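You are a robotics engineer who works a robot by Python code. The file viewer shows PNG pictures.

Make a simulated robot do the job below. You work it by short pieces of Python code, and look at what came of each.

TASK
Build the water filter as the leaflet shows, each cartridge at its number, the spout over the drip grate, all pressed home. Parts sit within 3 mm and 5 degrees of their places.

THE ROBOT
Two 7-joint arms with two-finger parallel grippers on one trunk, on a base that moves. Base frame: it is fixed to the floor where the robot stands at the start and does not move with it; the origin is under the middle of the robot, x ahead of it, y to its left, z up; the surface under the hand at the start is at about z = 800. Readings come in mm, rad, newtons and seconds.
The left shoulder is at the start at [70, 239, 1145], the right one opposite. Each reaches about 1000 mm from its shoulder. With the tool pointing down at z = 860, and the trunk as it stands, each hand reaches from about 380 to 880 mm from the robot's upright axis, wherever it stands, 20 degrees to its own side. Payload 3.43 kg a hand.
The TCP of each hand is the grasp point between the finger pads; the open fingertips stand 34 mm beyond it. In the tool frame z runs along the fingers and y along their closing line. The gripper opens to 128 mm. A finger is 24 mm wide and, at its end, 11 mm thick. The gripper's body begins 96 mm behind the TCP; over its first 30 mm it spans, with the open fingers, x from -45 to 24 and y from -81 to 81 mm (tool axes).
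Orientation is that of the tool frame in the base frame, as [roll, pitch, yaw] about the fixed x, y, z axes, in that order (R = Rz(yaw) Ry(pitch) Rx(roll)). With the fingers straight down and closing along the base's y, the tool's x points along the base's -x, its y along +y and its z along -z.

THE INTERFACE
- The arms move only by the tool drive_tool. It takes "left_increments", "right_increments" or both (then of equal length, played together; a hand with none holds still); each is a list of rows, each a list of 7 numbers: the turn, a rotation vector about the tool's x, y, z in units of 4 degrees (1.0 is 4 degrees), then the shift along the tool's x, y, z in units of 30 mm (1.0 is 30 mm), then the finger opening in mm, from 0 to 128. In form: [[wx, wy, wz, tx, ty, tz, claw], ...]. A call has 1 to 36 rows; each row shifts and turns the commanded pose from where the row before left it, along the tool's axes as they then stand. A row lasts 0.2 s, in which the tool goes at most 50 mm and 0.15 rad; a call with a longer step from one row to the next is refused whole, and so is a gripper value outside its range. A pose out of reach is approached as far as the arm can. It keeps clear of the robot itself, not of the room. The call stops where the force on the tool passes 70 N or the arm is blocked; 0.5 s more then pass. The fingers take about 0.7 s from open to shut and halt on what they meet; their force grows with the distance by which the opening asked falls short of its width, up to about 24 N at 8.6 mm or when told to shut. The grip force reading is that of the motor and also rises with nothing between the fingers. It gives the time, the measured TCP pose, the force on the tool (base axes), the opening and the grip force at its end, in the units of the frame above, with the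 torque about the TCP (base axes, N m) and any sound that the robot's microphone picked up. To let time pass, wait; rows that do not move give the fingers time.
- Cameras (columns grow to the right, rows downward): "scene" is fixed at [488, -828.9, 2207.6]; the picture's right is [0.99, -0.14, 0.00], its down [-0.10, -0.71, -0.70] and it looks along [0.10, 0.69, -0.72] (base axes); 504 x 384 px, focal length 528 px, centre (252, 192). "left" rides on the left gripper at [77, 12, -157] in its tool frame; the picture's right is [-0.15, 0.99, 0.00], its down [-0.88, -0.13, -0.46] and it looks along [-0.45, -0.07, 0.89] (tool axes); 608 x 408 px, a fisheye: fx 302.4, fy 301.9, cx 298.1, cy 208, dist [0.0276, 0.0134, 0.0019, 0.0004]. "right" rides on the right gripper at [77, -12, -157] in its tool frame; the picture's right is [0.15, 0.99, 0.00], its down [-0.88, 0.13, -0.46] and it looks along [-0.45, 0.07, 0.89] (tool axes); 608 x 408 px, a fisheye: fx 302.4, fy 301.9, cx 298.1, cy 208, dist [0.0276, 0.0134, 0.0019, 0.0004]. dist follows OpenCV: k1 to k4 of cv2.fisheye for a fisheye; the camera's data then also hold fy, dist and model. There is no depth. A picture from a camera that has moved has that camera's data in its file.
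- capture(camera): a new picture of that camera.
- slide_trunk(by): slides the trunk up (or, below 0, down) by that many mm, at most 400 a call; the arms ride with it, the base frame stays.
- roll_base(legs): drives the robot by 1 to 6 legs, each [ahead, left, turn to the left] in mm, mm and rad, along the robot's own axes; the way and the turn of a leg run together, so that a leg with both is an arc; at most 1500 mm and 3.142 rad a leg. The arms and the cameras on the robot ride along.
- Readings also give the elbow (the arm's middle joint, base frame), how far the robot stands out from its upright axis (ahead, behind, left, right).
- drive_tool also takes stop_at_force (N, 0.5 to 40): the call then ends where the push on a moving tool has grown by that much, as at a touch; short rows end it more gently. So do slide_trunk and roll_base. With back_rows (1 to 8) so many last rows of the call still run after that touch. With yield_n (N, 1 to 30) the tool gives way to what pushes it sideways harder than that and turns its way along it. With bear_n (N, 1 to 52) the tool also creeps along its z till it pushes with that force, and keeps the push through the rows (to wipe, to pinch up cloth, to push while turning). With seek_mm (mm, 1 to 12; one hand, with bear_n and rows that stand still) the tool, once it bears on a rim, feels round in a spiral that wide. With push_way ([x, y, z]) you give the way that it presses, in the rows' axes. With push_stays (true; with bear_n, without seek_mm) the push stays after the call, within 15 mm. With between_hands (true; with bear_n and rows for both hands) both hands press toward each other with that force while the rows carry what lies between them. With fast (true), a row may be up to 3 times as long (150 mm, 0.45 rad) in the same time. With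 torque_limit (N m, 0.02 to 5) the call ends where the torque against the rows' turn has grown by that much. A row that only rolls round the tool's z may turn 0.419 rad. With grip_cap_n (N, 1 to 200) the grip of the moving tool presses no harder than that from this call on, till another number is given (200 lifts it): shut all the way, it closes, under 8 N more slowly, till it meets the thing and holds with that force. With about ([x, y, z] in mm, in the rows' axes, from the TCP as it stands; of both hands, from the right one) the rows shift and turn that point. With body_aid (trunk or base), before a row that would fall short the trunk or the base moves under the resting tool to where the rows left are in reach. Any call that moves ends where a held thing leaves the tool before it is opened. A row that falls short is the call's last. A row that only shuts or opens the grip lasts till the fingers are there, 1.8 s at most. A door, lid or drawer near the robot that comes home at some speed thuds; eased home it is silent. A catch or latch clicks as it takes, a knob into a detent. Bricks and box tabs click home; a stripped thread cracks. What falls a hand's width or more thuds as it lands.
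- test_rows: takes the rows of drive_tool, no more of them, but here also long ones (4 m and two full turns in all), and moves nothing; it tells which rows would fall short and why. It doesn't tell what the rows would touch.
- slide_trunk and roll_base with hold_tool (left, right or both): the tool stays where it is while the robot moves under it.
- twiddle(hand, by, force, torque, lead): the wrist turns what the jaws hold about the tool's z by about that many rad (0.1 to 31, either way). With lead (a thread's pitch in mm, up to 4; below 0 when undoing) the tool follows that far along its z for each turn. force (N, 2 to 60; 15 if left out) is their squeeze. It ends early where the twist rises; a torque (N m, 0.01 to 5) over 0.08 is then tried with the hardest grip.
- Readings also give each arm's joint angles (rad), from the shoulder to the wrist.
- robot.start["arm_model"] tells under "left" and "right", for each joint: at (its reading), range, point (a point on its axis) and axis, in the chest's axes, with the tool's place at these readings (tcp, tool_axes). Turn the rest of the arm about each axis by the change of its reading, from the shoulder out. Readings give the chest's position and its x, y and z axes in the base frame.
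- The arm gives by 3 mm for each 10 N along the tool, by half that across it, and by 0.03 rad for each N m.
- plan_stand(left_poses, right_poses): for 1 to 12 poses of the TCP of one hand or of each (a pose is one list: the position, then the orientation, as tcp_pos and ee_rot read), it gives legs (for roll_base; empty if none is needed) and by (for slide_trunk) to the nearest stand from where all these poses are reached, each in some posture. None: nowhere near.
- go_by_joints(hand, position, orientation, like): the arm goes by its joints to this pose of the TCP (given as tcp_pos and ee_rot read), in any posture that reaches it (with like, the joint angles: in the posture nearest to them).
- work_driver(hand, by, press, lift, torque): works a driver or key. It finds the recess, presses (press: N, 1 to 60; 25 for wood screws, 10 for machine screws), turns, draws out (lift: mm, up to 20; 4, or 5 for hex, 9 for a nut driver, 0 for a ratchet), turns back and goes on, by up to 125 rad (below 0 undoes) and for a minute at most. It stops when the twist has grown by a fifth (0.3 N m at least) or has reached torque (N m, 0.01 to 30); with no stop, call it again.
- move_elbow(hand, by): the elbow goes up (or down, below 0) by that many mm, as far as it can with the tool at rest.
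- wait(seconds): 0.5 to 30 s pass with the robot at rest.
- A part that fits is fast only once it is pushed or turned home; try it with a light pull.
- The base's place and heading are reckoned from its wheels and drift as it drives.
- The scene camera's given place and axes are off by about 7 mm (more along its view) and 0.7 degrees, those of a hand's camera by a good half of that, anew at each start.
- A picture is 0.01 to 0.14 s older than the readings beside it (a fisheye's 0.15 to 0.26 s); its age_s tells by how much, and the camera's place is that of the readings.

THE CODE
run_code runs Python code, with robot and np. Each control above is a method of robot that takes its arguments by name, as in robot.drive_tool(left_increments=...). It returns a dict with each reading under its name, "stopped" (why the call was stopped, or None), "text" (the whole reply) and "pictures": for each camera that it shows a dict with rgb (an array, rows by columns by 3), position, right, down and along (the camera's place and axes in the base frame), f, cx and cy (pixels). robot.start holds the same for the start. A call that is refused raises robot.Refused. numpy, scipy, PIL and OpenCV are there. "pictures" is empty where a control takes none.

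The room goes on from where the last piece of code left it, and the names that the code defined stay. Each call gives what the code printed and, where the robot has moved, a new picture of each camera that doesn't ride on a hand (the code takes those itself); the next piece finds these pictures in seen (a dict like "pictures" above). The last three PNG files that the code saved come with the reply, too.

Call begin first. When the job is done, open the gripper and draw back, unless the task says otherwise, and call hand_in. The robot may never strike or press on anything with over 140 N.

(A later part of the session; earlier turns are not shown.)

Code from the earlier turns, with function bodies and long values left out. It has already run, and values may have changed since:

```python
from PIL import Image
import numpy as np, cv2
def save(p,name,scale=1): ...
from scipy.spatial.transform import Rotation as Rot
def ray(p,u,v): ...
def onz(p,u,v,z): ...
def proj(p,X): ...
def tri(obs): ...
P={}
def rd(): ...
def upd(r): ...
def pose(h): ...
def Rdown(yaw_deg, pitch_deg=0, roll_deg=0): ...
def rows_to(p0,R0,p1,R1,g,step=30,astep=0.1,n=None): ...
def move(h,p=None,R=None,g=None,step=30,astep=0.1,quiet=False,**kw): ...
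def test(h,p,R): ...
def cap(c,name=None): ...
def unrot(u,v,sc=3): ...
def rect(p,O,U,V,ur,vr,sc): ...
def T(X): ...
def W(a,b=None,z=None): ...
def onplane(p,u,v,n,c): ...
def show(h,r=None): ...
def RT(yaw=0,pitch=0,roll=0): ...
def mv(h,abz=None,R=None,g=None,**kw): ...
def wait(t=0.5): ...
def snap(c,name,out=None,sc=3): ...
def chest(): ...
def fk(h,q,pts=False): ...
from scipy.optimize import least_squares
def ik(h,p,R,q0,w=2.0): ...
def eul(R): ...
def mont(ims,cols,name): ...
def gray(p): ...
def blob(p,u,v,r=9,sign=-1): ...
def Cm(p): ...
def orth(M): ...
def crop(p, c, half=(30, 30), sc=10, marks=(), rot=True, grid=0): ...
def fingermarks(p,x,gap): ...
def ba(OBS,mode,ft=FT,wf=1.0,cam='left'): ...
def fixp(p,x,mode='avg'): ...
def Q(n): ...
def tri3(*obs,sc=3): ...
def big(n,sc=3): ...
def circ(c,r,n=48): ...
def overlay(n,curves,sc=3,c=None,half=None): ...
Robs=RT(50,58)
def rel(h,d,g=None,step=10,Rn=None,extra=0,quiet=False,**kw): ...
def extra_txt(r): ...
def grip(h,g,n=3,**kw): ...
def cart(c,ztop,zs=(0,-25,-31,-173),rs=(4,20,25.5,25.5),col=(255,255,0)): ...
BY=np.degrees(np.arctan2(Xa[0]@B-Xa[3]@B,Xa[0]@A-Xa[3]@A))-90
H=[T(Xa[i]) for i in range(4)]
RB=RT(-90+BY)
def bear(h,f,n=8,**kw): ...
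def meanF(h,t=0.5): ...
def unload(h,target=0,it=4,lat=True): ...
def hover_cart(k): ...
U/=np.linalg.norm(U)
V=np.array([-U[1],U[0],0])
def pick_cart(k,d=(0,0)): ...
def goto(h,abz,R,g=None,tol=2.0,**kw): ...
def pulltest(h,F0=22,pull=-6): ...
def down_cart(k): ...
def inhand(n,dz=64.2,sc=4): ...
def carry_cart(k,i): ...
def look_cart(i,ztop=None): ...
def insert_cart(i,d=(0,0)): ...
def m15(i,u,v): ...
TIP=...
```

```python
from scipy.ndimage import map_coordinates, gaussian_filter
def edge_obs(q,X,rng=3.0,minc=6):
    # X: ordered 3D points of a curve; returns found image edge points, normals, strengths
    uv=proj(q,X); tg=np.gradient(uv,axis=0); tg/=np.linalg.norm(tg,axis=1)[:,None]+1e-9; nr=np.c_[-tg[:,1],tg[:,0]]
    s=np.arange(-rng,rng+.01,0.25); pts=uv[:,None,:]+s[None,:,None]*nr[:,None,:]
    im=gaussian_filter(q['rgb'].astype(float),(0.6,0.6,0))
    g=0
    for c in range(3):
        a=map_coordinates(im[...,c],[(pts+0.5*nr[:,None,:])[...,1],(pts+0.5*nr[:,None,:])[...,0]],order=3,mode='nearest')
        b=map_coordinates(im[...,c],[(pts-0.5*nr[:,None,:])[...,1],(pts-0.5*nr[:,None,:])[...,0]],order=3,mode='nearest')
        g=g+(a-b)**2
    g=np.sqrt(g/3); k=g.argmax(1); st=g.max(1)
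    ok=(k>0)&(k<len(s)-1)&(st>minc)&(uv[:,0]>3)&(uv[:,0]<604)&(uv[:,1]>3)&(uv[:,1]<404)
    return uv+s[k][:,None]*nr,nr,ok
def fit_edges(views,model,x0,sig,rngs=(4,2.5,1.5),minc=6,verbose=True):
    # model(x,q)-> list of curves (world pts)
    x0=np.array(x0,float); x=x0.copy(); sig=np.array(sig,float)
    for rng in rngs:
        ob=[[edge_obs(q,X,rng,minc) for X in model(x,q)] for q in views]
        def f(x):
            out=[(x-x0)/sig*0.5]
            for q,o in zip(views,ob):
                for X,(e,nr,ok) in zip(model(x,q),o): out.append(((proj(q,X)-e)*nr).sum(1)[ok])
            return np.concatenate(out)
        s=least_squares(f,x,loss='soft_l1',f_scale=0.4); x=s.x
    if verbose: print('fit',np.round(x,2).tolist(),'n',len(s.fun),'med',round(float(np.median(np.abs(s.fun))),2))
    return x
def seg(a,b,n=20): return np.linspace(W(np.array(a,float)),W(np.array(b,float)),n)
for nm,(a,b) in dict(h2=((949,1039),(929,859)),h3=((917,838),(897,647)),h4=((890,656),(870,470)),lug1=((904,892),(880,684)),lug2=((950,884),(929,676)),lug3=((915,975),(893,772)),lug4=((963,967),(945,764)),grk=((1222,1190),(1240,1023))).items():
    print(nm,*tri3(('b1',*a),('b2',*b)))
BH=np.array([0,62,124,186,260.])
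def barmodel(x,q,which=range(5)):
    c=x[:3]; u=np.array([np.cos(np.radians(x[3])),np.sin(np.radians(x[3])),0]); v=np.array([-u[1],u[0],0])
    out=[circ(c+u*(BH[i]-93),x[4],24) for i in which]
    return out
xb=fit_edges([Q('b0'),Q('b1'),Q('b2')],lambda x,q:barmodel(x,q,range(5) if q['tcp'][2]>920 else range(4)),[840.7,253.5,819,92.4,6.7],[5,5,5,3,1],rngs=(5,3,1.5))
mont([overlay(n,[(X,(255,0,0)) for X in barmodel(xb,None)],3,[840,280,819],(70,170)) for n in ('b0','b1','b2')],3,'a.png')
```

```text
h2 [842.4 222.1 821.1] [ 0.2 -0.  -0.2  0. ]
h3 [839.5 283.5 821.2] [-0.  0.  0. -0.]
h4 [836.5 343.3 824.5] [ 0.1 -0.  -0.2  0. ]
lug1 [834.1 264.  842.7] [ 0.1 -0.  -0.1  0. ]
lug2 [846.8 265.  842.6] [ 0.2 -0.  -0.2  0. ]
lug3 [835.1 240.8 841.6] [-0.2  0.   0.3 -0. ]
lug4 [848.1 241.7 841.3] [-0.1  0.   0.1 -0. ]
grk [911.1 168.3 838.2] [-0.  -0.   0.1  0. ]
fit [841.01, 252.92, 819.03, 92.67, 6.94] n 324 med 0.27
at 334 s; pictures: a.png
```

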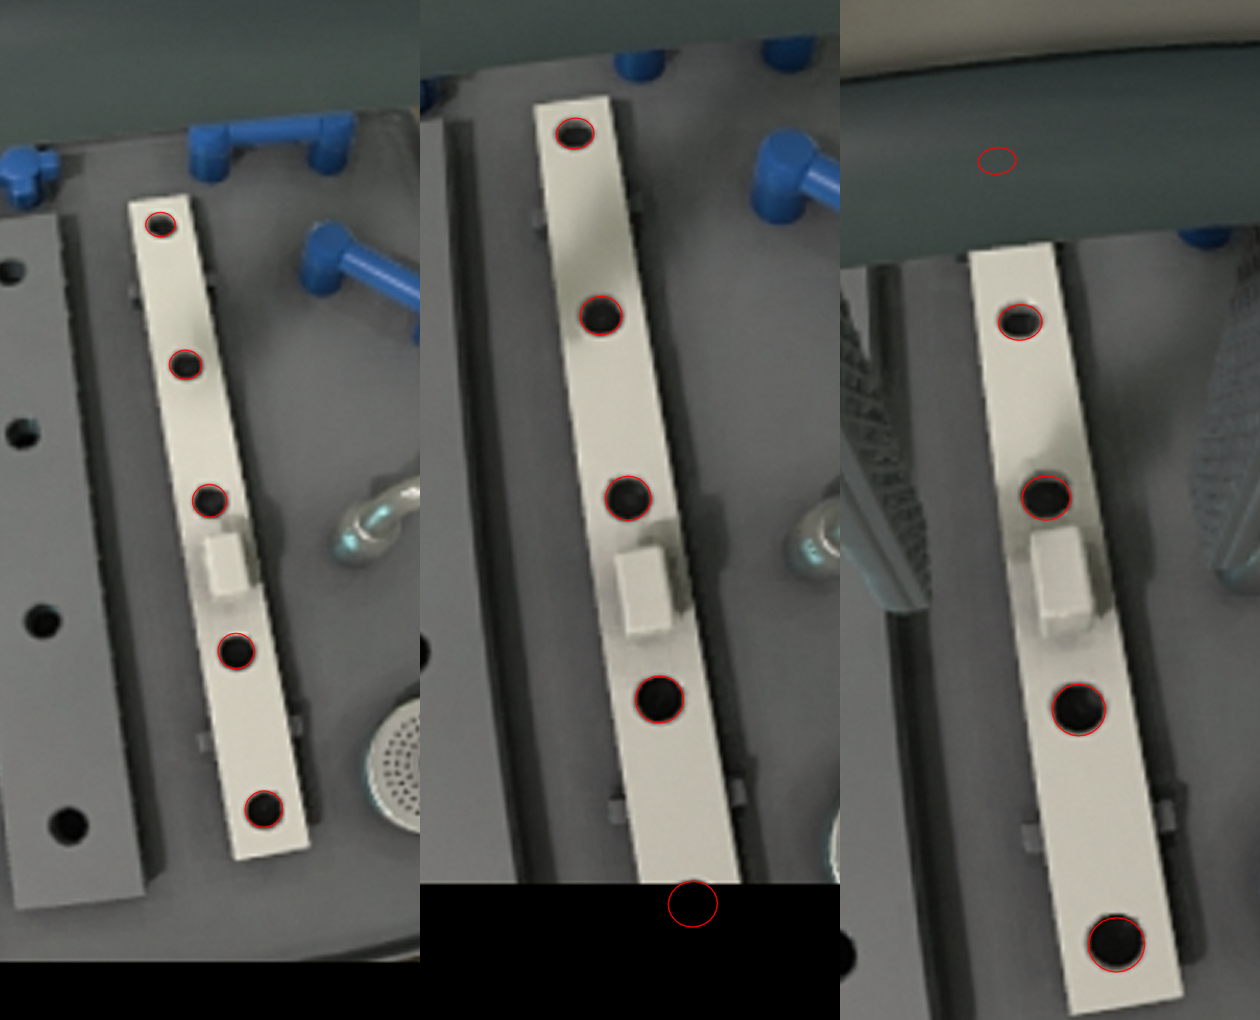

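```python
Rbar=RT(92.67)
mv('left',[841,252.9,885],Rbar,g=36,step=6,quiet=True)
mv('left',[841,252.9,857],Rbar,step=4,stop_at_force=5)
snap('left','b3'); t=T(Q('b3')['tcpb']); print(t)
x3=fit_edges([Q('b3')],lambda x,q:barmodel(x,q,[0,1]),xb,[5,5,1,3,0.1],rngs=(5,3,1.5))
Image.fromarray(overlay('b3',[(X,(255,0,0)) for X in barmodel(x3,None)],4,[841,230,819],(120,150))).save('a.png')
```

```text
left abz [838.9 253.3 856.4] tilt [0.15, -0.05] yaw92.83 F [-0.   0.2 -0.1] M [-0.0, -0.01, -0.02] gap 36.1 gf 0.0 stop None
[839.5 253.1 855.9]
fit [841.35, 252.93, 816.73, 92.48, 7.02] n 54 med 0.23
at 337 s; pictures: scene, a.png
```

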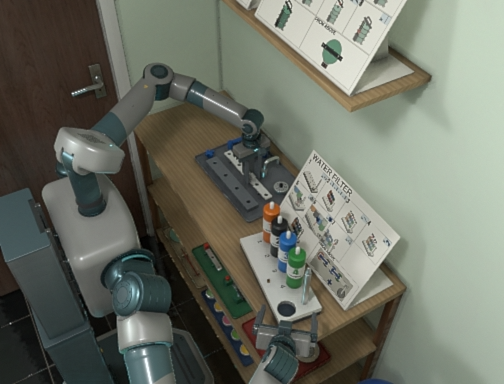

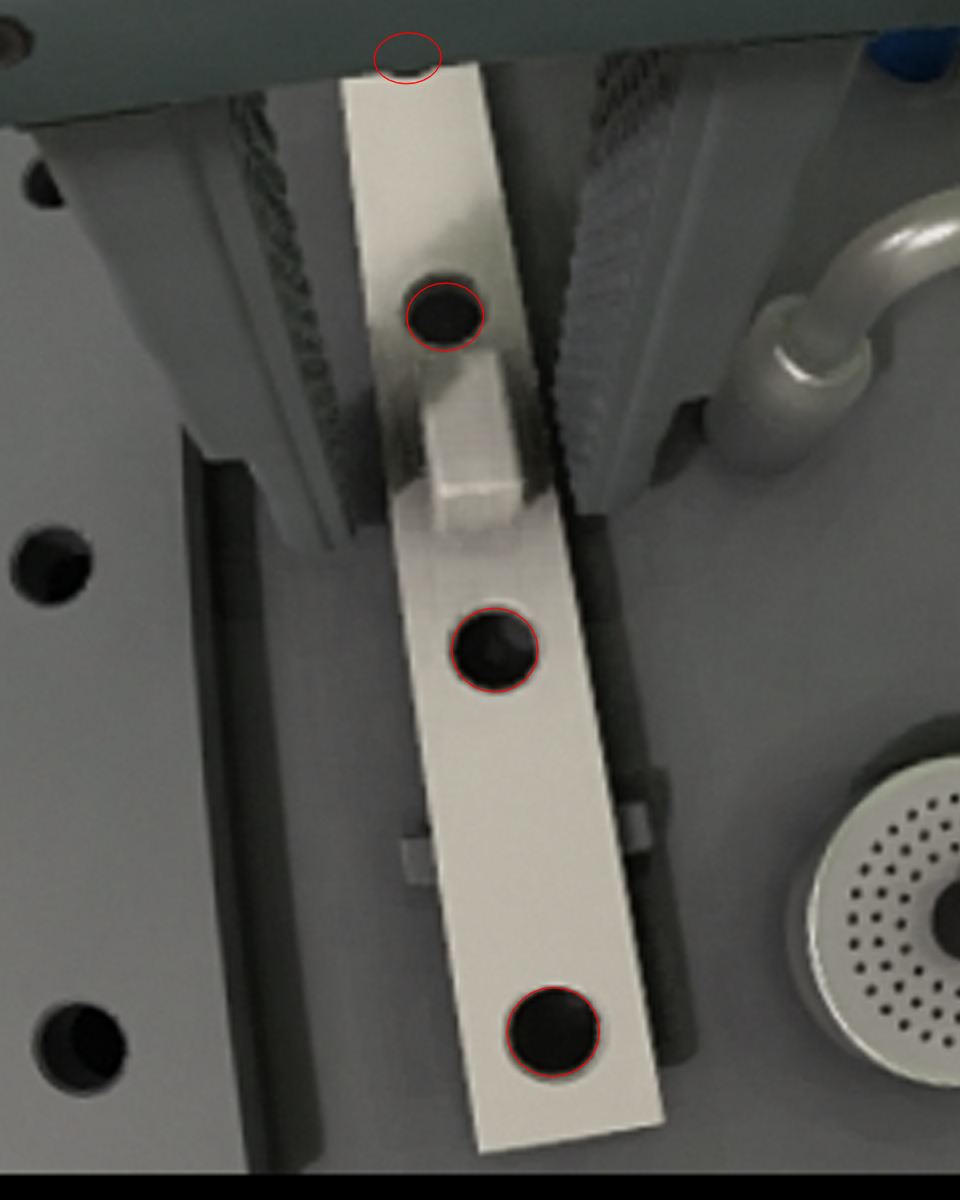

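```python
rel('left',[1.8,0,0],step=2,Rn=Rot.from_euler('z',-0.2,degrees=True).as_matrix())
grip('left',20,n=2)
r=rel('left',[0,0,-7],step=0.7,stop_at_force=3)
print(meanF('left')); show('left')
snap('left','b3'); print(T(Q('b3')['tcpb']))
```

```text
left abz [840.4 253.9 855.4] tilt [0.16, -0.16] yaw92.83 F [-0.3 -1.  -0.3] M [0.02, -0.04, 0.01] gap 36.1 gf 0.0 stop None
  > left joints allow a turn about the tool's z of: [5.411, -0.524]
left abz [840.7 253.8 855.6] tilt [0.15, -0.05] yaw92.83 F [ 0.4  0.2 -0.7] M [-0.01, -0.02, 0.01] gap 20.3 gf 0.1 stop None
  > left_mean force: [0.2, 0.17, -0.09]
  > right_mean force: [-0.01, 0.22, 0.28]
  > left joints allow a turn about the tool's z of: [5.411, -0.524]
left abz [840.5 252.4 855.6] tilt [0.04, -0.06] yaw92.83 F [-0.1  0.7 -0.4] M [0.01, -0.0, 0.0] gap 20.3 gf 0.0 stop stopped in row 5 (left hand): the force on the tool changed by as much as was asked; the commanded pose now lies on the row's line, as far along as the tool got
  > left joints allow a turn about the tool's z of: [5.411, -0.524]
  > stopped in row 5 (left hand): the force on the tool changed by as much as was asked; the commanded pose now lies on the row's line, as far along as the tool got
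[-0.2 -0.2  0.3]
left abz [840.5 252.4 855.8] tilt [0.15, -0.05] yaw92.83 F [-0.1 -0.4  0.8] M [-0.01, 0.0, 0.0] gap 20.3 gf 0.0 stop None
[841.8 252.4 856.4]
at 341 s; pictures: scene
```

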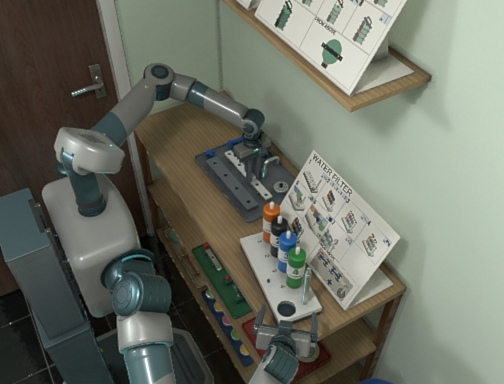

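```python
rel('left',[0,0,0.7],step=1,quiet=True)
grip('left',0,n=4); snap('left','b4')
r=rel('left',[0,0,15],step=2,stop_at_force=6); assert not r['stopped']
rel('left',[0,0,60],step=8); snap('left','b5')
print(meanF('left'))
mont([crop(P[n],unrot(920,800),(70,135),4) for n in ('b4','b5')],2,'a.png')
```

```text
left abz [842.6 252.4 855.7] tilt [0.04, -0.06] yaw92.83 F [ 0.8  0.2 -0.4] M [-0.0, -0.01, 0.02] gap 13.2 gf 23.7 stop None
  > left_mean force: [0.0, 0.15, -0.11]
  > right_mean force: [0.05, -0.06, 0.11]
  > left joints allow a turn about the tool's z of: [5.411, -0.524]
left abz [841.1 253.  871.9] tilt [0.04, -0.06] yaw92.83 F [-0.1 -0.2 -1.2] M [-0.01, 0.0, 0.04] gap 13.2 gf 24.2 stop None
  > left joints allow a turn about the tool's z of: [5.411, -0.524]
left abz [840.8 252.8 932.6] tilt [0.04, -0.06] yaw92.83 F [-0.6  1.  -1.2] M [-0.01, 0.01, 0.01] gap 13.2 gf 24.3 stop None
  > left joints allow a turn about the tool's z of: [5.411, -0.524]
[ 0.4  0.1 -0.5]
at 348 s; pictures: scene, a.png
```

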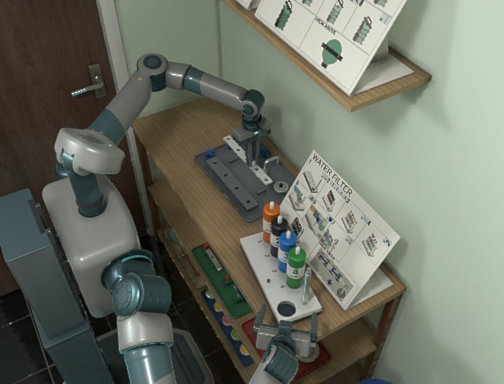

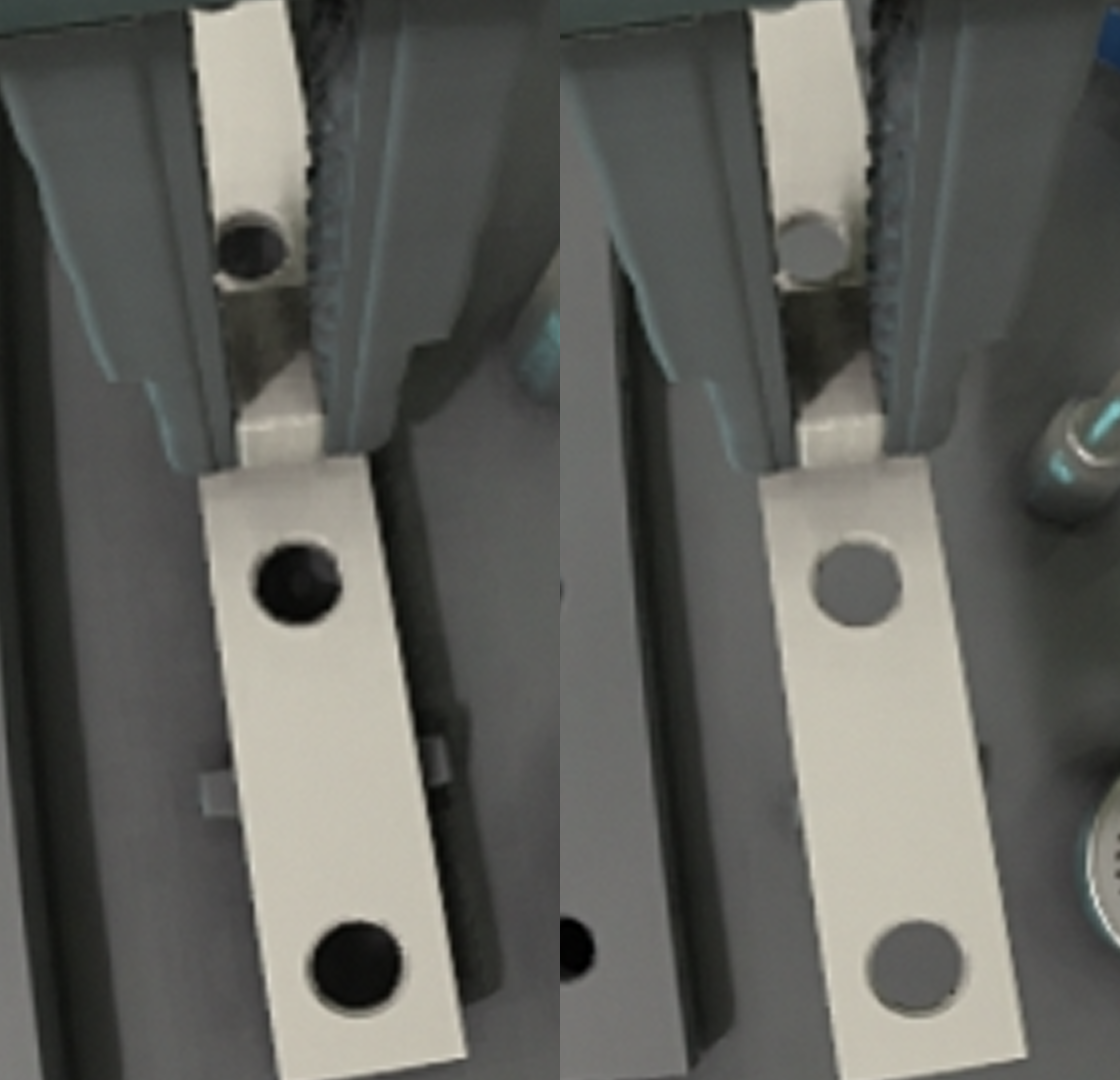

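```python
def tool2w(q,pts): return q['tcpb']+np.asarray(pts)@q['Rb'].T
def bar_tool(x):
    # x: lug x,y,z (tool), yaw deg, pitch deg ; returns origin and axes in tool frame (u toward hole 5)
    Rr=Rot.from_euler('zy',[x[3],x[4]],degrees=True).as_matrix()
    return np.array(x[:3]),Rr@[-1,0,0],Rr@[0,1,0],Rr@[0,0,1]
def bar_hand(x,q,full=False):
    c,u,v,w=bar_tool(x); t=np.linspace(0,2*np.pi,25); out=[]
    for i in (range(5) if full else (0,1,2)): out.append(c+u*(BH[i]-93)+x[5]*(np.cos(t)[:,None]*u+np.sin(t)[:,None]*v))
    for sg in (-1,1): out.append(np.linspace(c+u*(-100)+sg*x[6]*v,c+u*(-18)+sg*x[6]*v,30))
    out.append(np.linspace(c+u*(-93-x[7])-10*v,c+u*(-93-x[7])+10*v,10))
    return [tool2w(q,o) for o in out]
for n in ('b4','b5'):
    xh=fit_edges([Q(n)],bar_hand,[0,0,35,0,0,7,14,16],[3,3,0.3,2,1,1,1,3],rngs=(4,2.5,1.5))
a=overlay('b5',[(X,(255,0,0)) for X in bar_hand(xh,Q('b5'))],4,T(tool2w(Q('b5'),[40,0,35])),(70,140))
mv('left',[780,252,1010],Rbar,step=15,quiet=True)
mv('left',[720,200,1100],Rbar,step=15,quiet=True)
mv('left',[720,200,1100],RT(0),quiet=True)
mv('left',[720,200,1100],RB,quiet=True)
MID=(H[1]+H[2])/2; print(MID)
mv('left',[MID[0],MID[1],1100],RB,step=20)
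snap('left','b6'); snap('right','r4')
xh=fit_edges([Q('b6')],bar_hand,xh,[3,3,0.3,2,1,1,1,3],rngs=(4,2.5,1.5))
b=overlay('b6',[(X,(255,0,0)) for X in bar_hand(xh,Q('b6'))],4,T(tool2w(Q('b6'),[40,0,35])),(70,140))
mont([a,b],2,'a.png')
```

```text
fit [0.19, 0.35, 37.95, 0.12, -1.38, 6.95, 14.27, 17.38] n 146 med 0.17
fit [0.48, 0.31, 37.09, 0.28, -0.1, 7.34, 14.06, 16.44] n 149 med 0.25
[ 730.7 -129.1  842.9]
left abz [ 726.7 -129.2 1099.6] tilt [0.17, -0.26] yaw-98.90 F [ 0.1  0.4 -0.6] M [0.04, 0.01, 0.01] gap 13.2 gf 24.0 stop None
fit [-0.48, -0.09, 37.43, 0.25, -0.88, 7.46, 14.18, 17.65] n 135 med 0.19
at 366 s; pictures: scene, a.png
```

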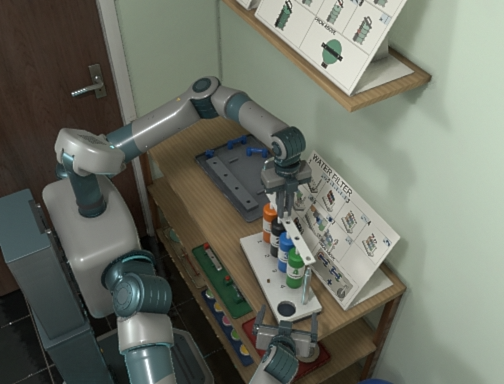

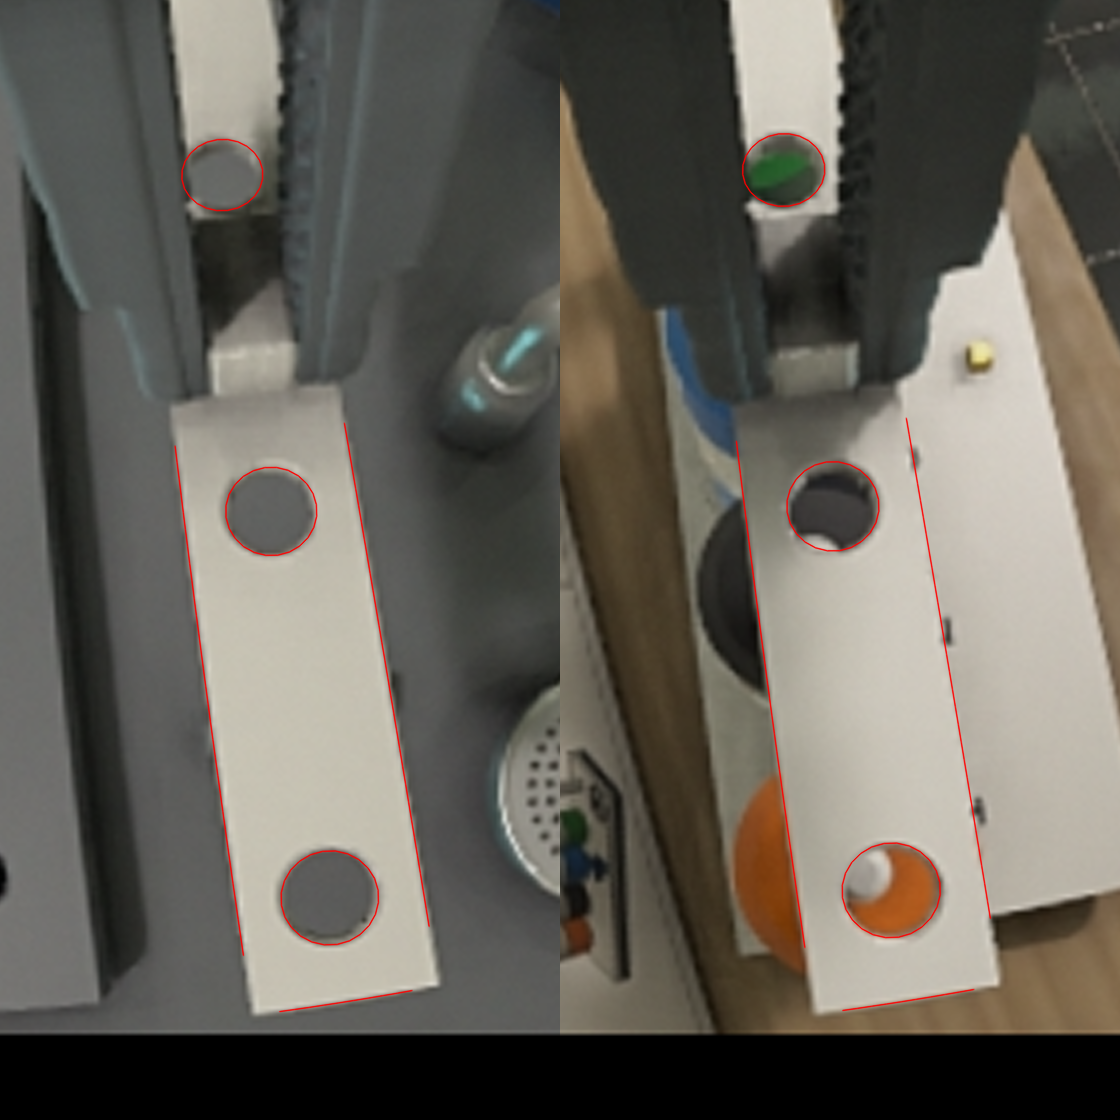

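```python
Ro2=RT(72,40)
print(test('right',W(590,-400,1100),Robs), test('right',W(675,-395,1100),Ro2))
mv('right',[590,-400,1100],Robs,quiet=True)
mv('right',[675,-395,1100],Ro2)
RBb=RT(-90+BY+0.2)
mv('left',[731.2,-129.5,1068],RBb,step=5,stop_at_force=4)
def barlook():
    snap('left','b7'); snap('right','r5'); print(T(Q('b7')['tcpb']))
    Image.fromarray(crop(P['b7'],unrot(920,830),(60,125),5)).save('a.png')
    Image.fromarray(crop(P['r5'],proj(Q('r5'),W(715,-240,1018)),(80,70),8)).save('b.png')
barlook()
```

```text
every row is in reach every row is in reach
right abz [ 673.2 -394.4 1100.5] tilt [11.93, 34.93] yaw71.69 F [ 0.9  0.5 -0.1] M [-0.01, 0.0, -0.02] gap 128.3 gf 0.1 stop None
left abz [ 733.4 -130.  1067.6] tilt [-0.03, 0.06] yaw-98.04 F [-0.3  0.4 -0.8] M [-0.02, 0.01, -0.02] gap 13.2 gf 24.1 stop None
[ 732.9 -130.3 1068.8]
at 372 s; pictures: scene, a.png, b.png
```

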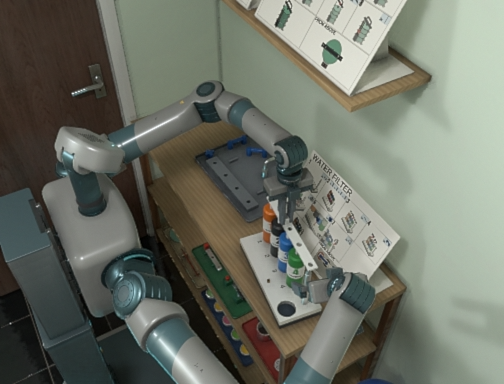

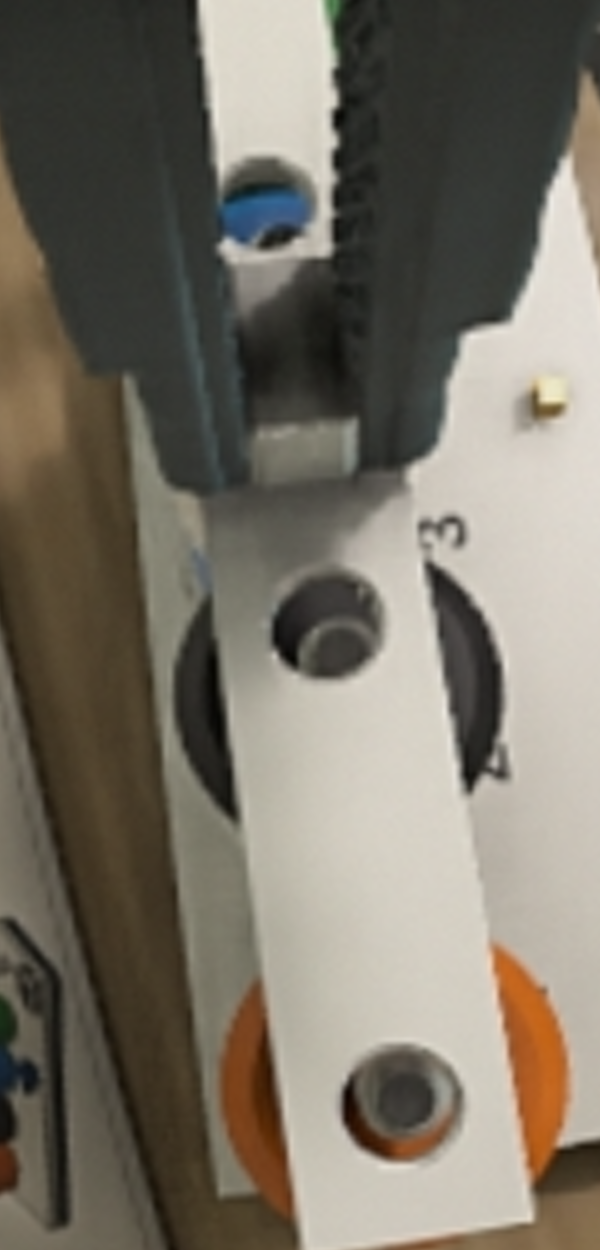

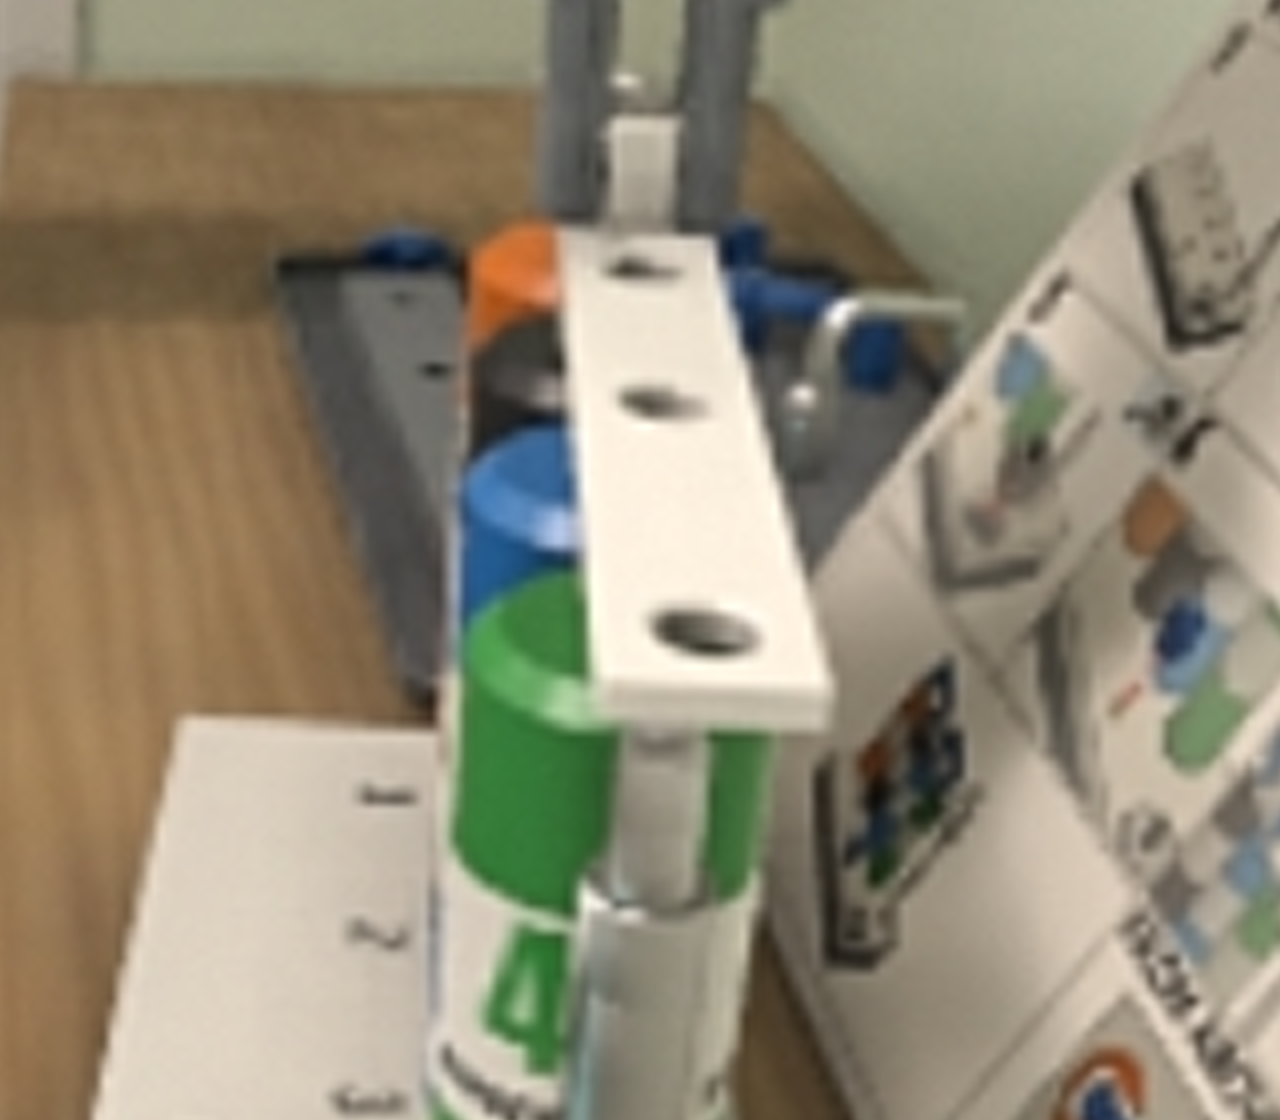

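```python
def uncrop(c,half,sc,x,y):
    u0,v0=int(round(c[0]))-half[0],int(round(c[1]))-half[1]
    return u0+2*half[0]-x/sc, v0+2*half[1]-y/sc
def uvc(d): return np.array([d@U,d@V])
q=Q('b7'); zt=T(q['tcpb'])[2]-35.5
c=unrot(920,830)
for h,t in [((403,1102),(402,1101)),((328,622),(337,651))]:
    a=T(onz(q,*uncrop(c,(60,125),5,*h),zt)); b=T(onz(q,*uncrop(c,(60,125),5,*t),1018)); print(a,b,'tip-hole (U,V)',uvc(b-a))
q=Q('r5'); c=proj(q,W(715,-240,1018))
n=W(U); cc=W(TIP[4][0])@n
for xy in [(706,632),(661,780),(657,880),(646,915),(640,1050)]:
    X=T(onplane(q,*uncrop(c,(80,70),8,*xy),n,cc)); print(xy,X,uvc(X-TIP[4][0]))
```

```text
[ 745.7  -38.9 1033.3] [ 745.4  -37.5 1018. ] tip-hole (U,V) [-1.4 -0.5]
[ 737.1  -99.4 1033.3] [ 736.   -98.3 1018. ] tip-hole (U,V) [-0.9 -1.3]
(706, 632) [ 710.2 -294.7 1034.5] [0.  3.2]
(661, 780) [ 706.9 -294.2 1012.9] [ 0.  -0.2]
(657, 880) [ 707.9 -294.4  997.6] [0.  0.9]
(646, 915) [ 707.1 -294.2  992. ] [0. 0.]
(640, 1050) [ 708.5 -294.5  969.6] [0.  1.5]
at 372 s; pictures: none, as the robot has not moved
```

```python
def Rz(d): return Rot.from_euler('z',d,degrees=True).as_matrix()
rel('left',-1.15*U-1.4*V+np.array([0,0,-5]),step=1.5,Rn=Rz(-0.48),stop_at_force=4)
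barlook()
```

```text
left abz [ 731.8 -128.6 1066.2] tilt [-0.13, 0.14] yaw-98.55 F [ 0.1  0.3 -0.6] M [0.01, -0.03, 0.0] gap 13.2 gf 24.0 stop None
  > left joints allow a turn about the tool's z of: [2.793, -3.665]
[ 731.9 -128.2 1065.6]
at 375 s; pictures: scene, a.png, b.png
```

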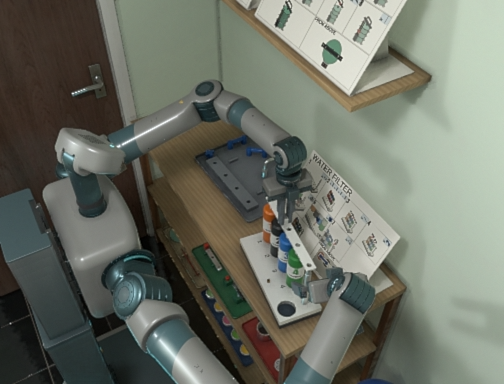

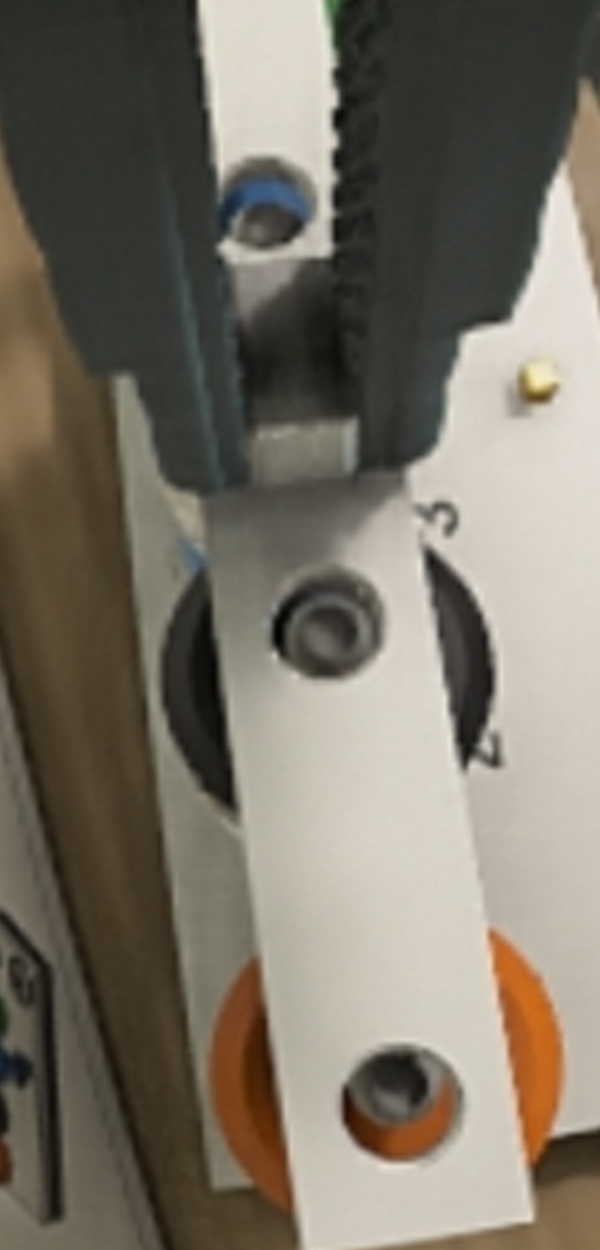

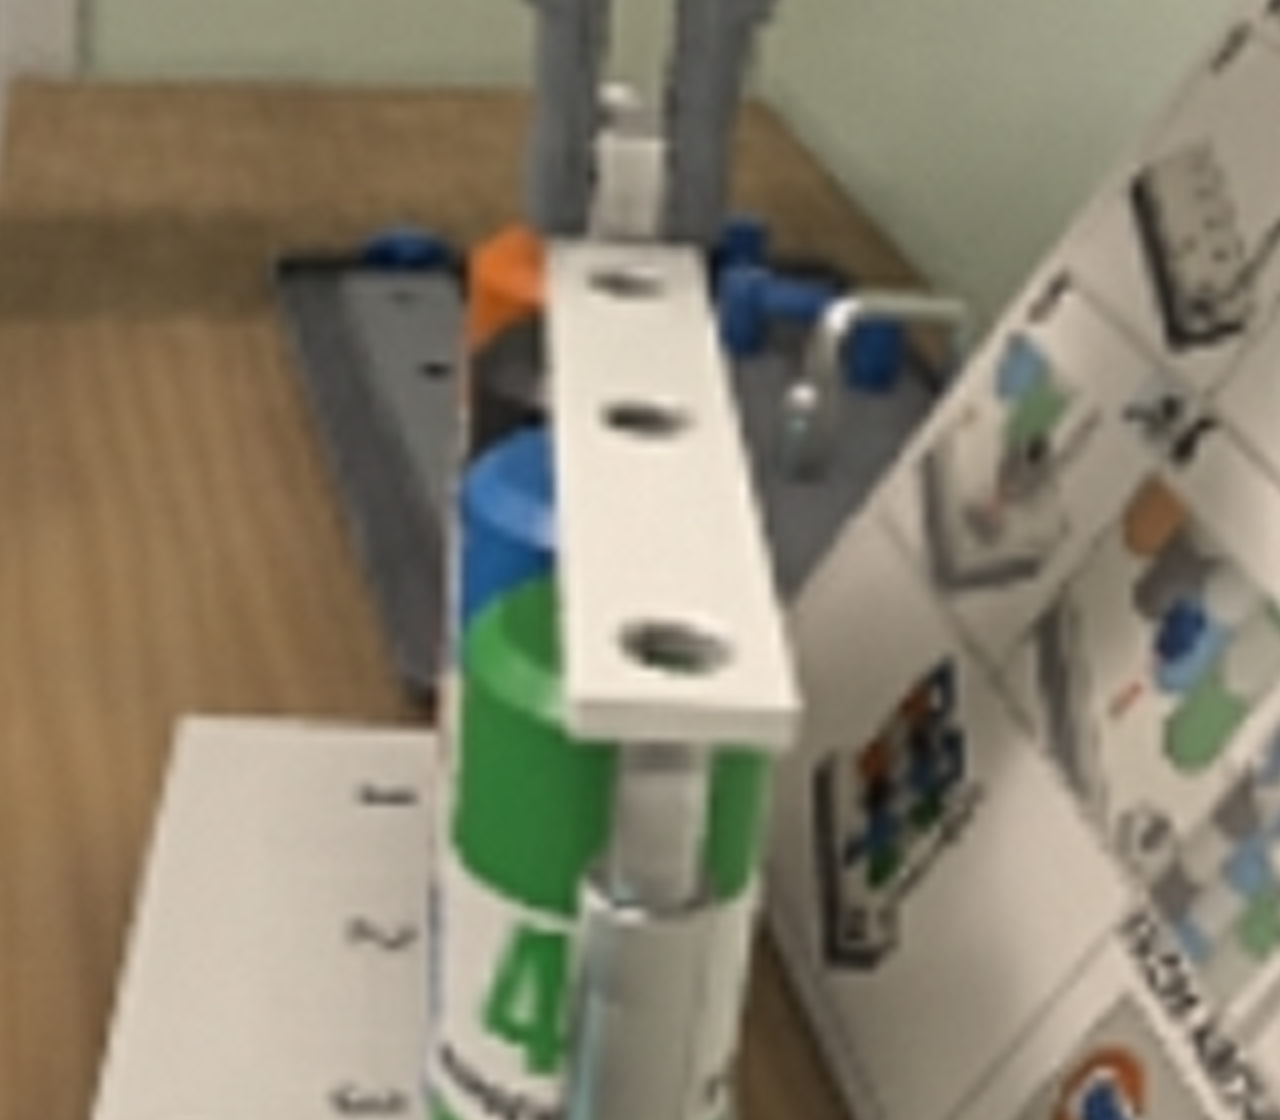

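```python
r=rel('left',0.7*U+0.4*V+np.array([0,0,-3]),step=1,stop_at_force=4)
r=rel('left',[0,0,-30],step=1,stop_at_force=5)
print(meanF('left')); barlook()
```

```text
left abz [ 733.5 -128.1 1063.2] tilt [-0.18, 0.2] yaw-98.55 F [-0.7  0.4  0.1] M [-0.01, 0.0, -0.01] gap 13.2 gf 23.5 stop None
  > left joints allow a turn about the tool's z of: [2.793, -3.665]
left abz [ 732.1 -129.  1035.2] tilt [-0.19, 0.14] yaw-98.55 F [-0.2  1.1  0.1] M [-0.02, 0.04, 0.01] gap 13.2 gf 24.0 stop stopped in row 30 (left hand): the force on the tool changed by as much as was asked; the commanded pose now lies on the row's line, as far along as the tool got
  > left joints allow a turn about the tool's z of: [2.793, -3.665]
  > stopped in row 30 (left hand): the force on the tool changed by as much as was asked; the commanded pose now lies on the row's line, as far along as the tool got
[ 0.  -0.1  0. ]
[ 732.2 -128.  1035.7]
at 384 s; pictures: scene, a.png, b.png
```

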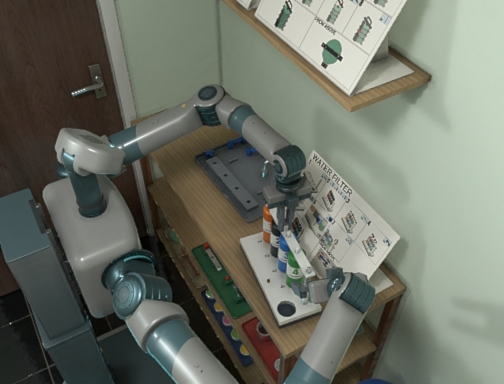

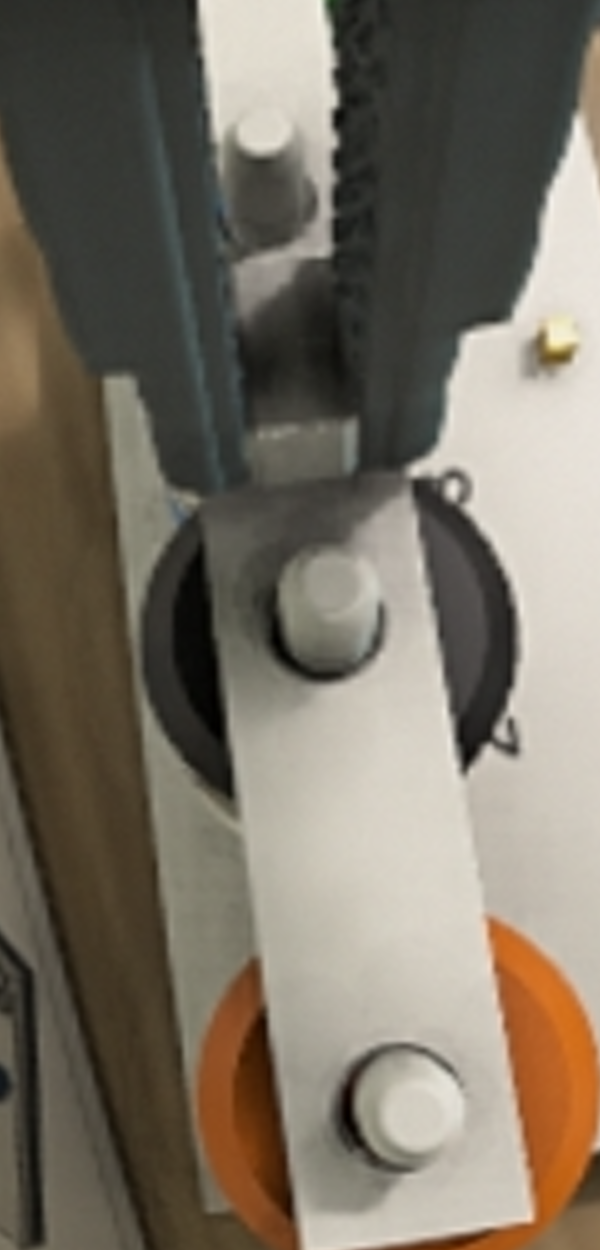

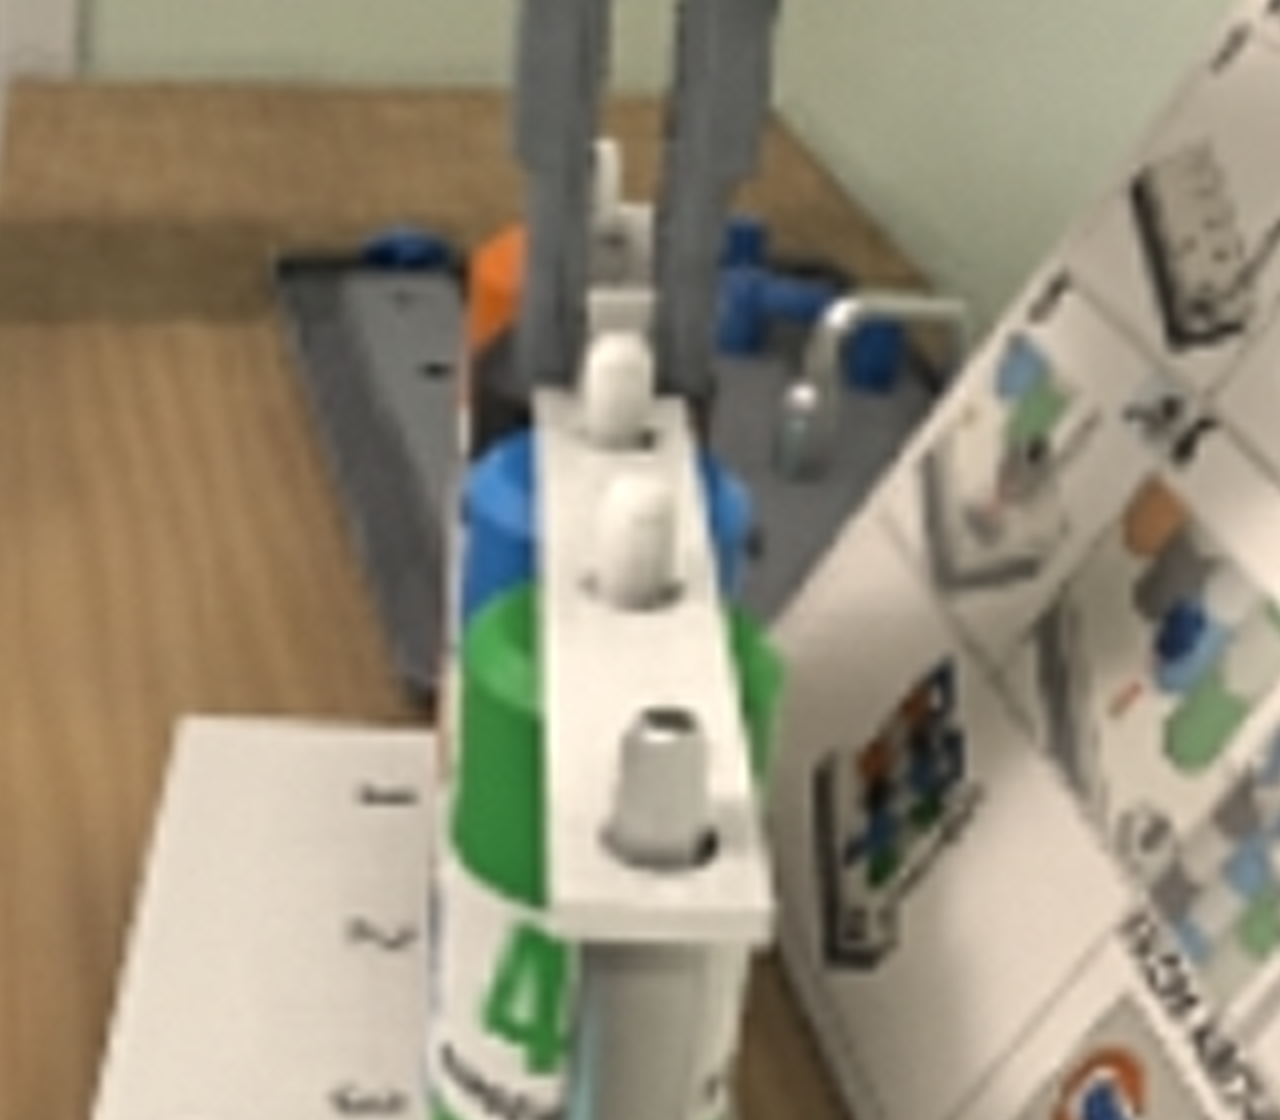

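```python
r=bear('left',24)
barlook()
```

```text
left abz [ 731.9 -127.6 1036. ] tilt [-0.03, 0.01] yaw-98.55 F [-0.5  1.3 22.9] M [0.09, 0.11, 0.03] gap 13.2 gf 24.3 stop None
  > left_mean force: [-0.5, 0.43, 19.11]
  > right_mean force: [-0.06, 0.18, 0.18]
  > left joints allow a turn about the tool's z of: [2.793, -3.665]
[ 731.6 -127.8 1036.2]
at 387 s; pictures: scene, a.png, b.png
```

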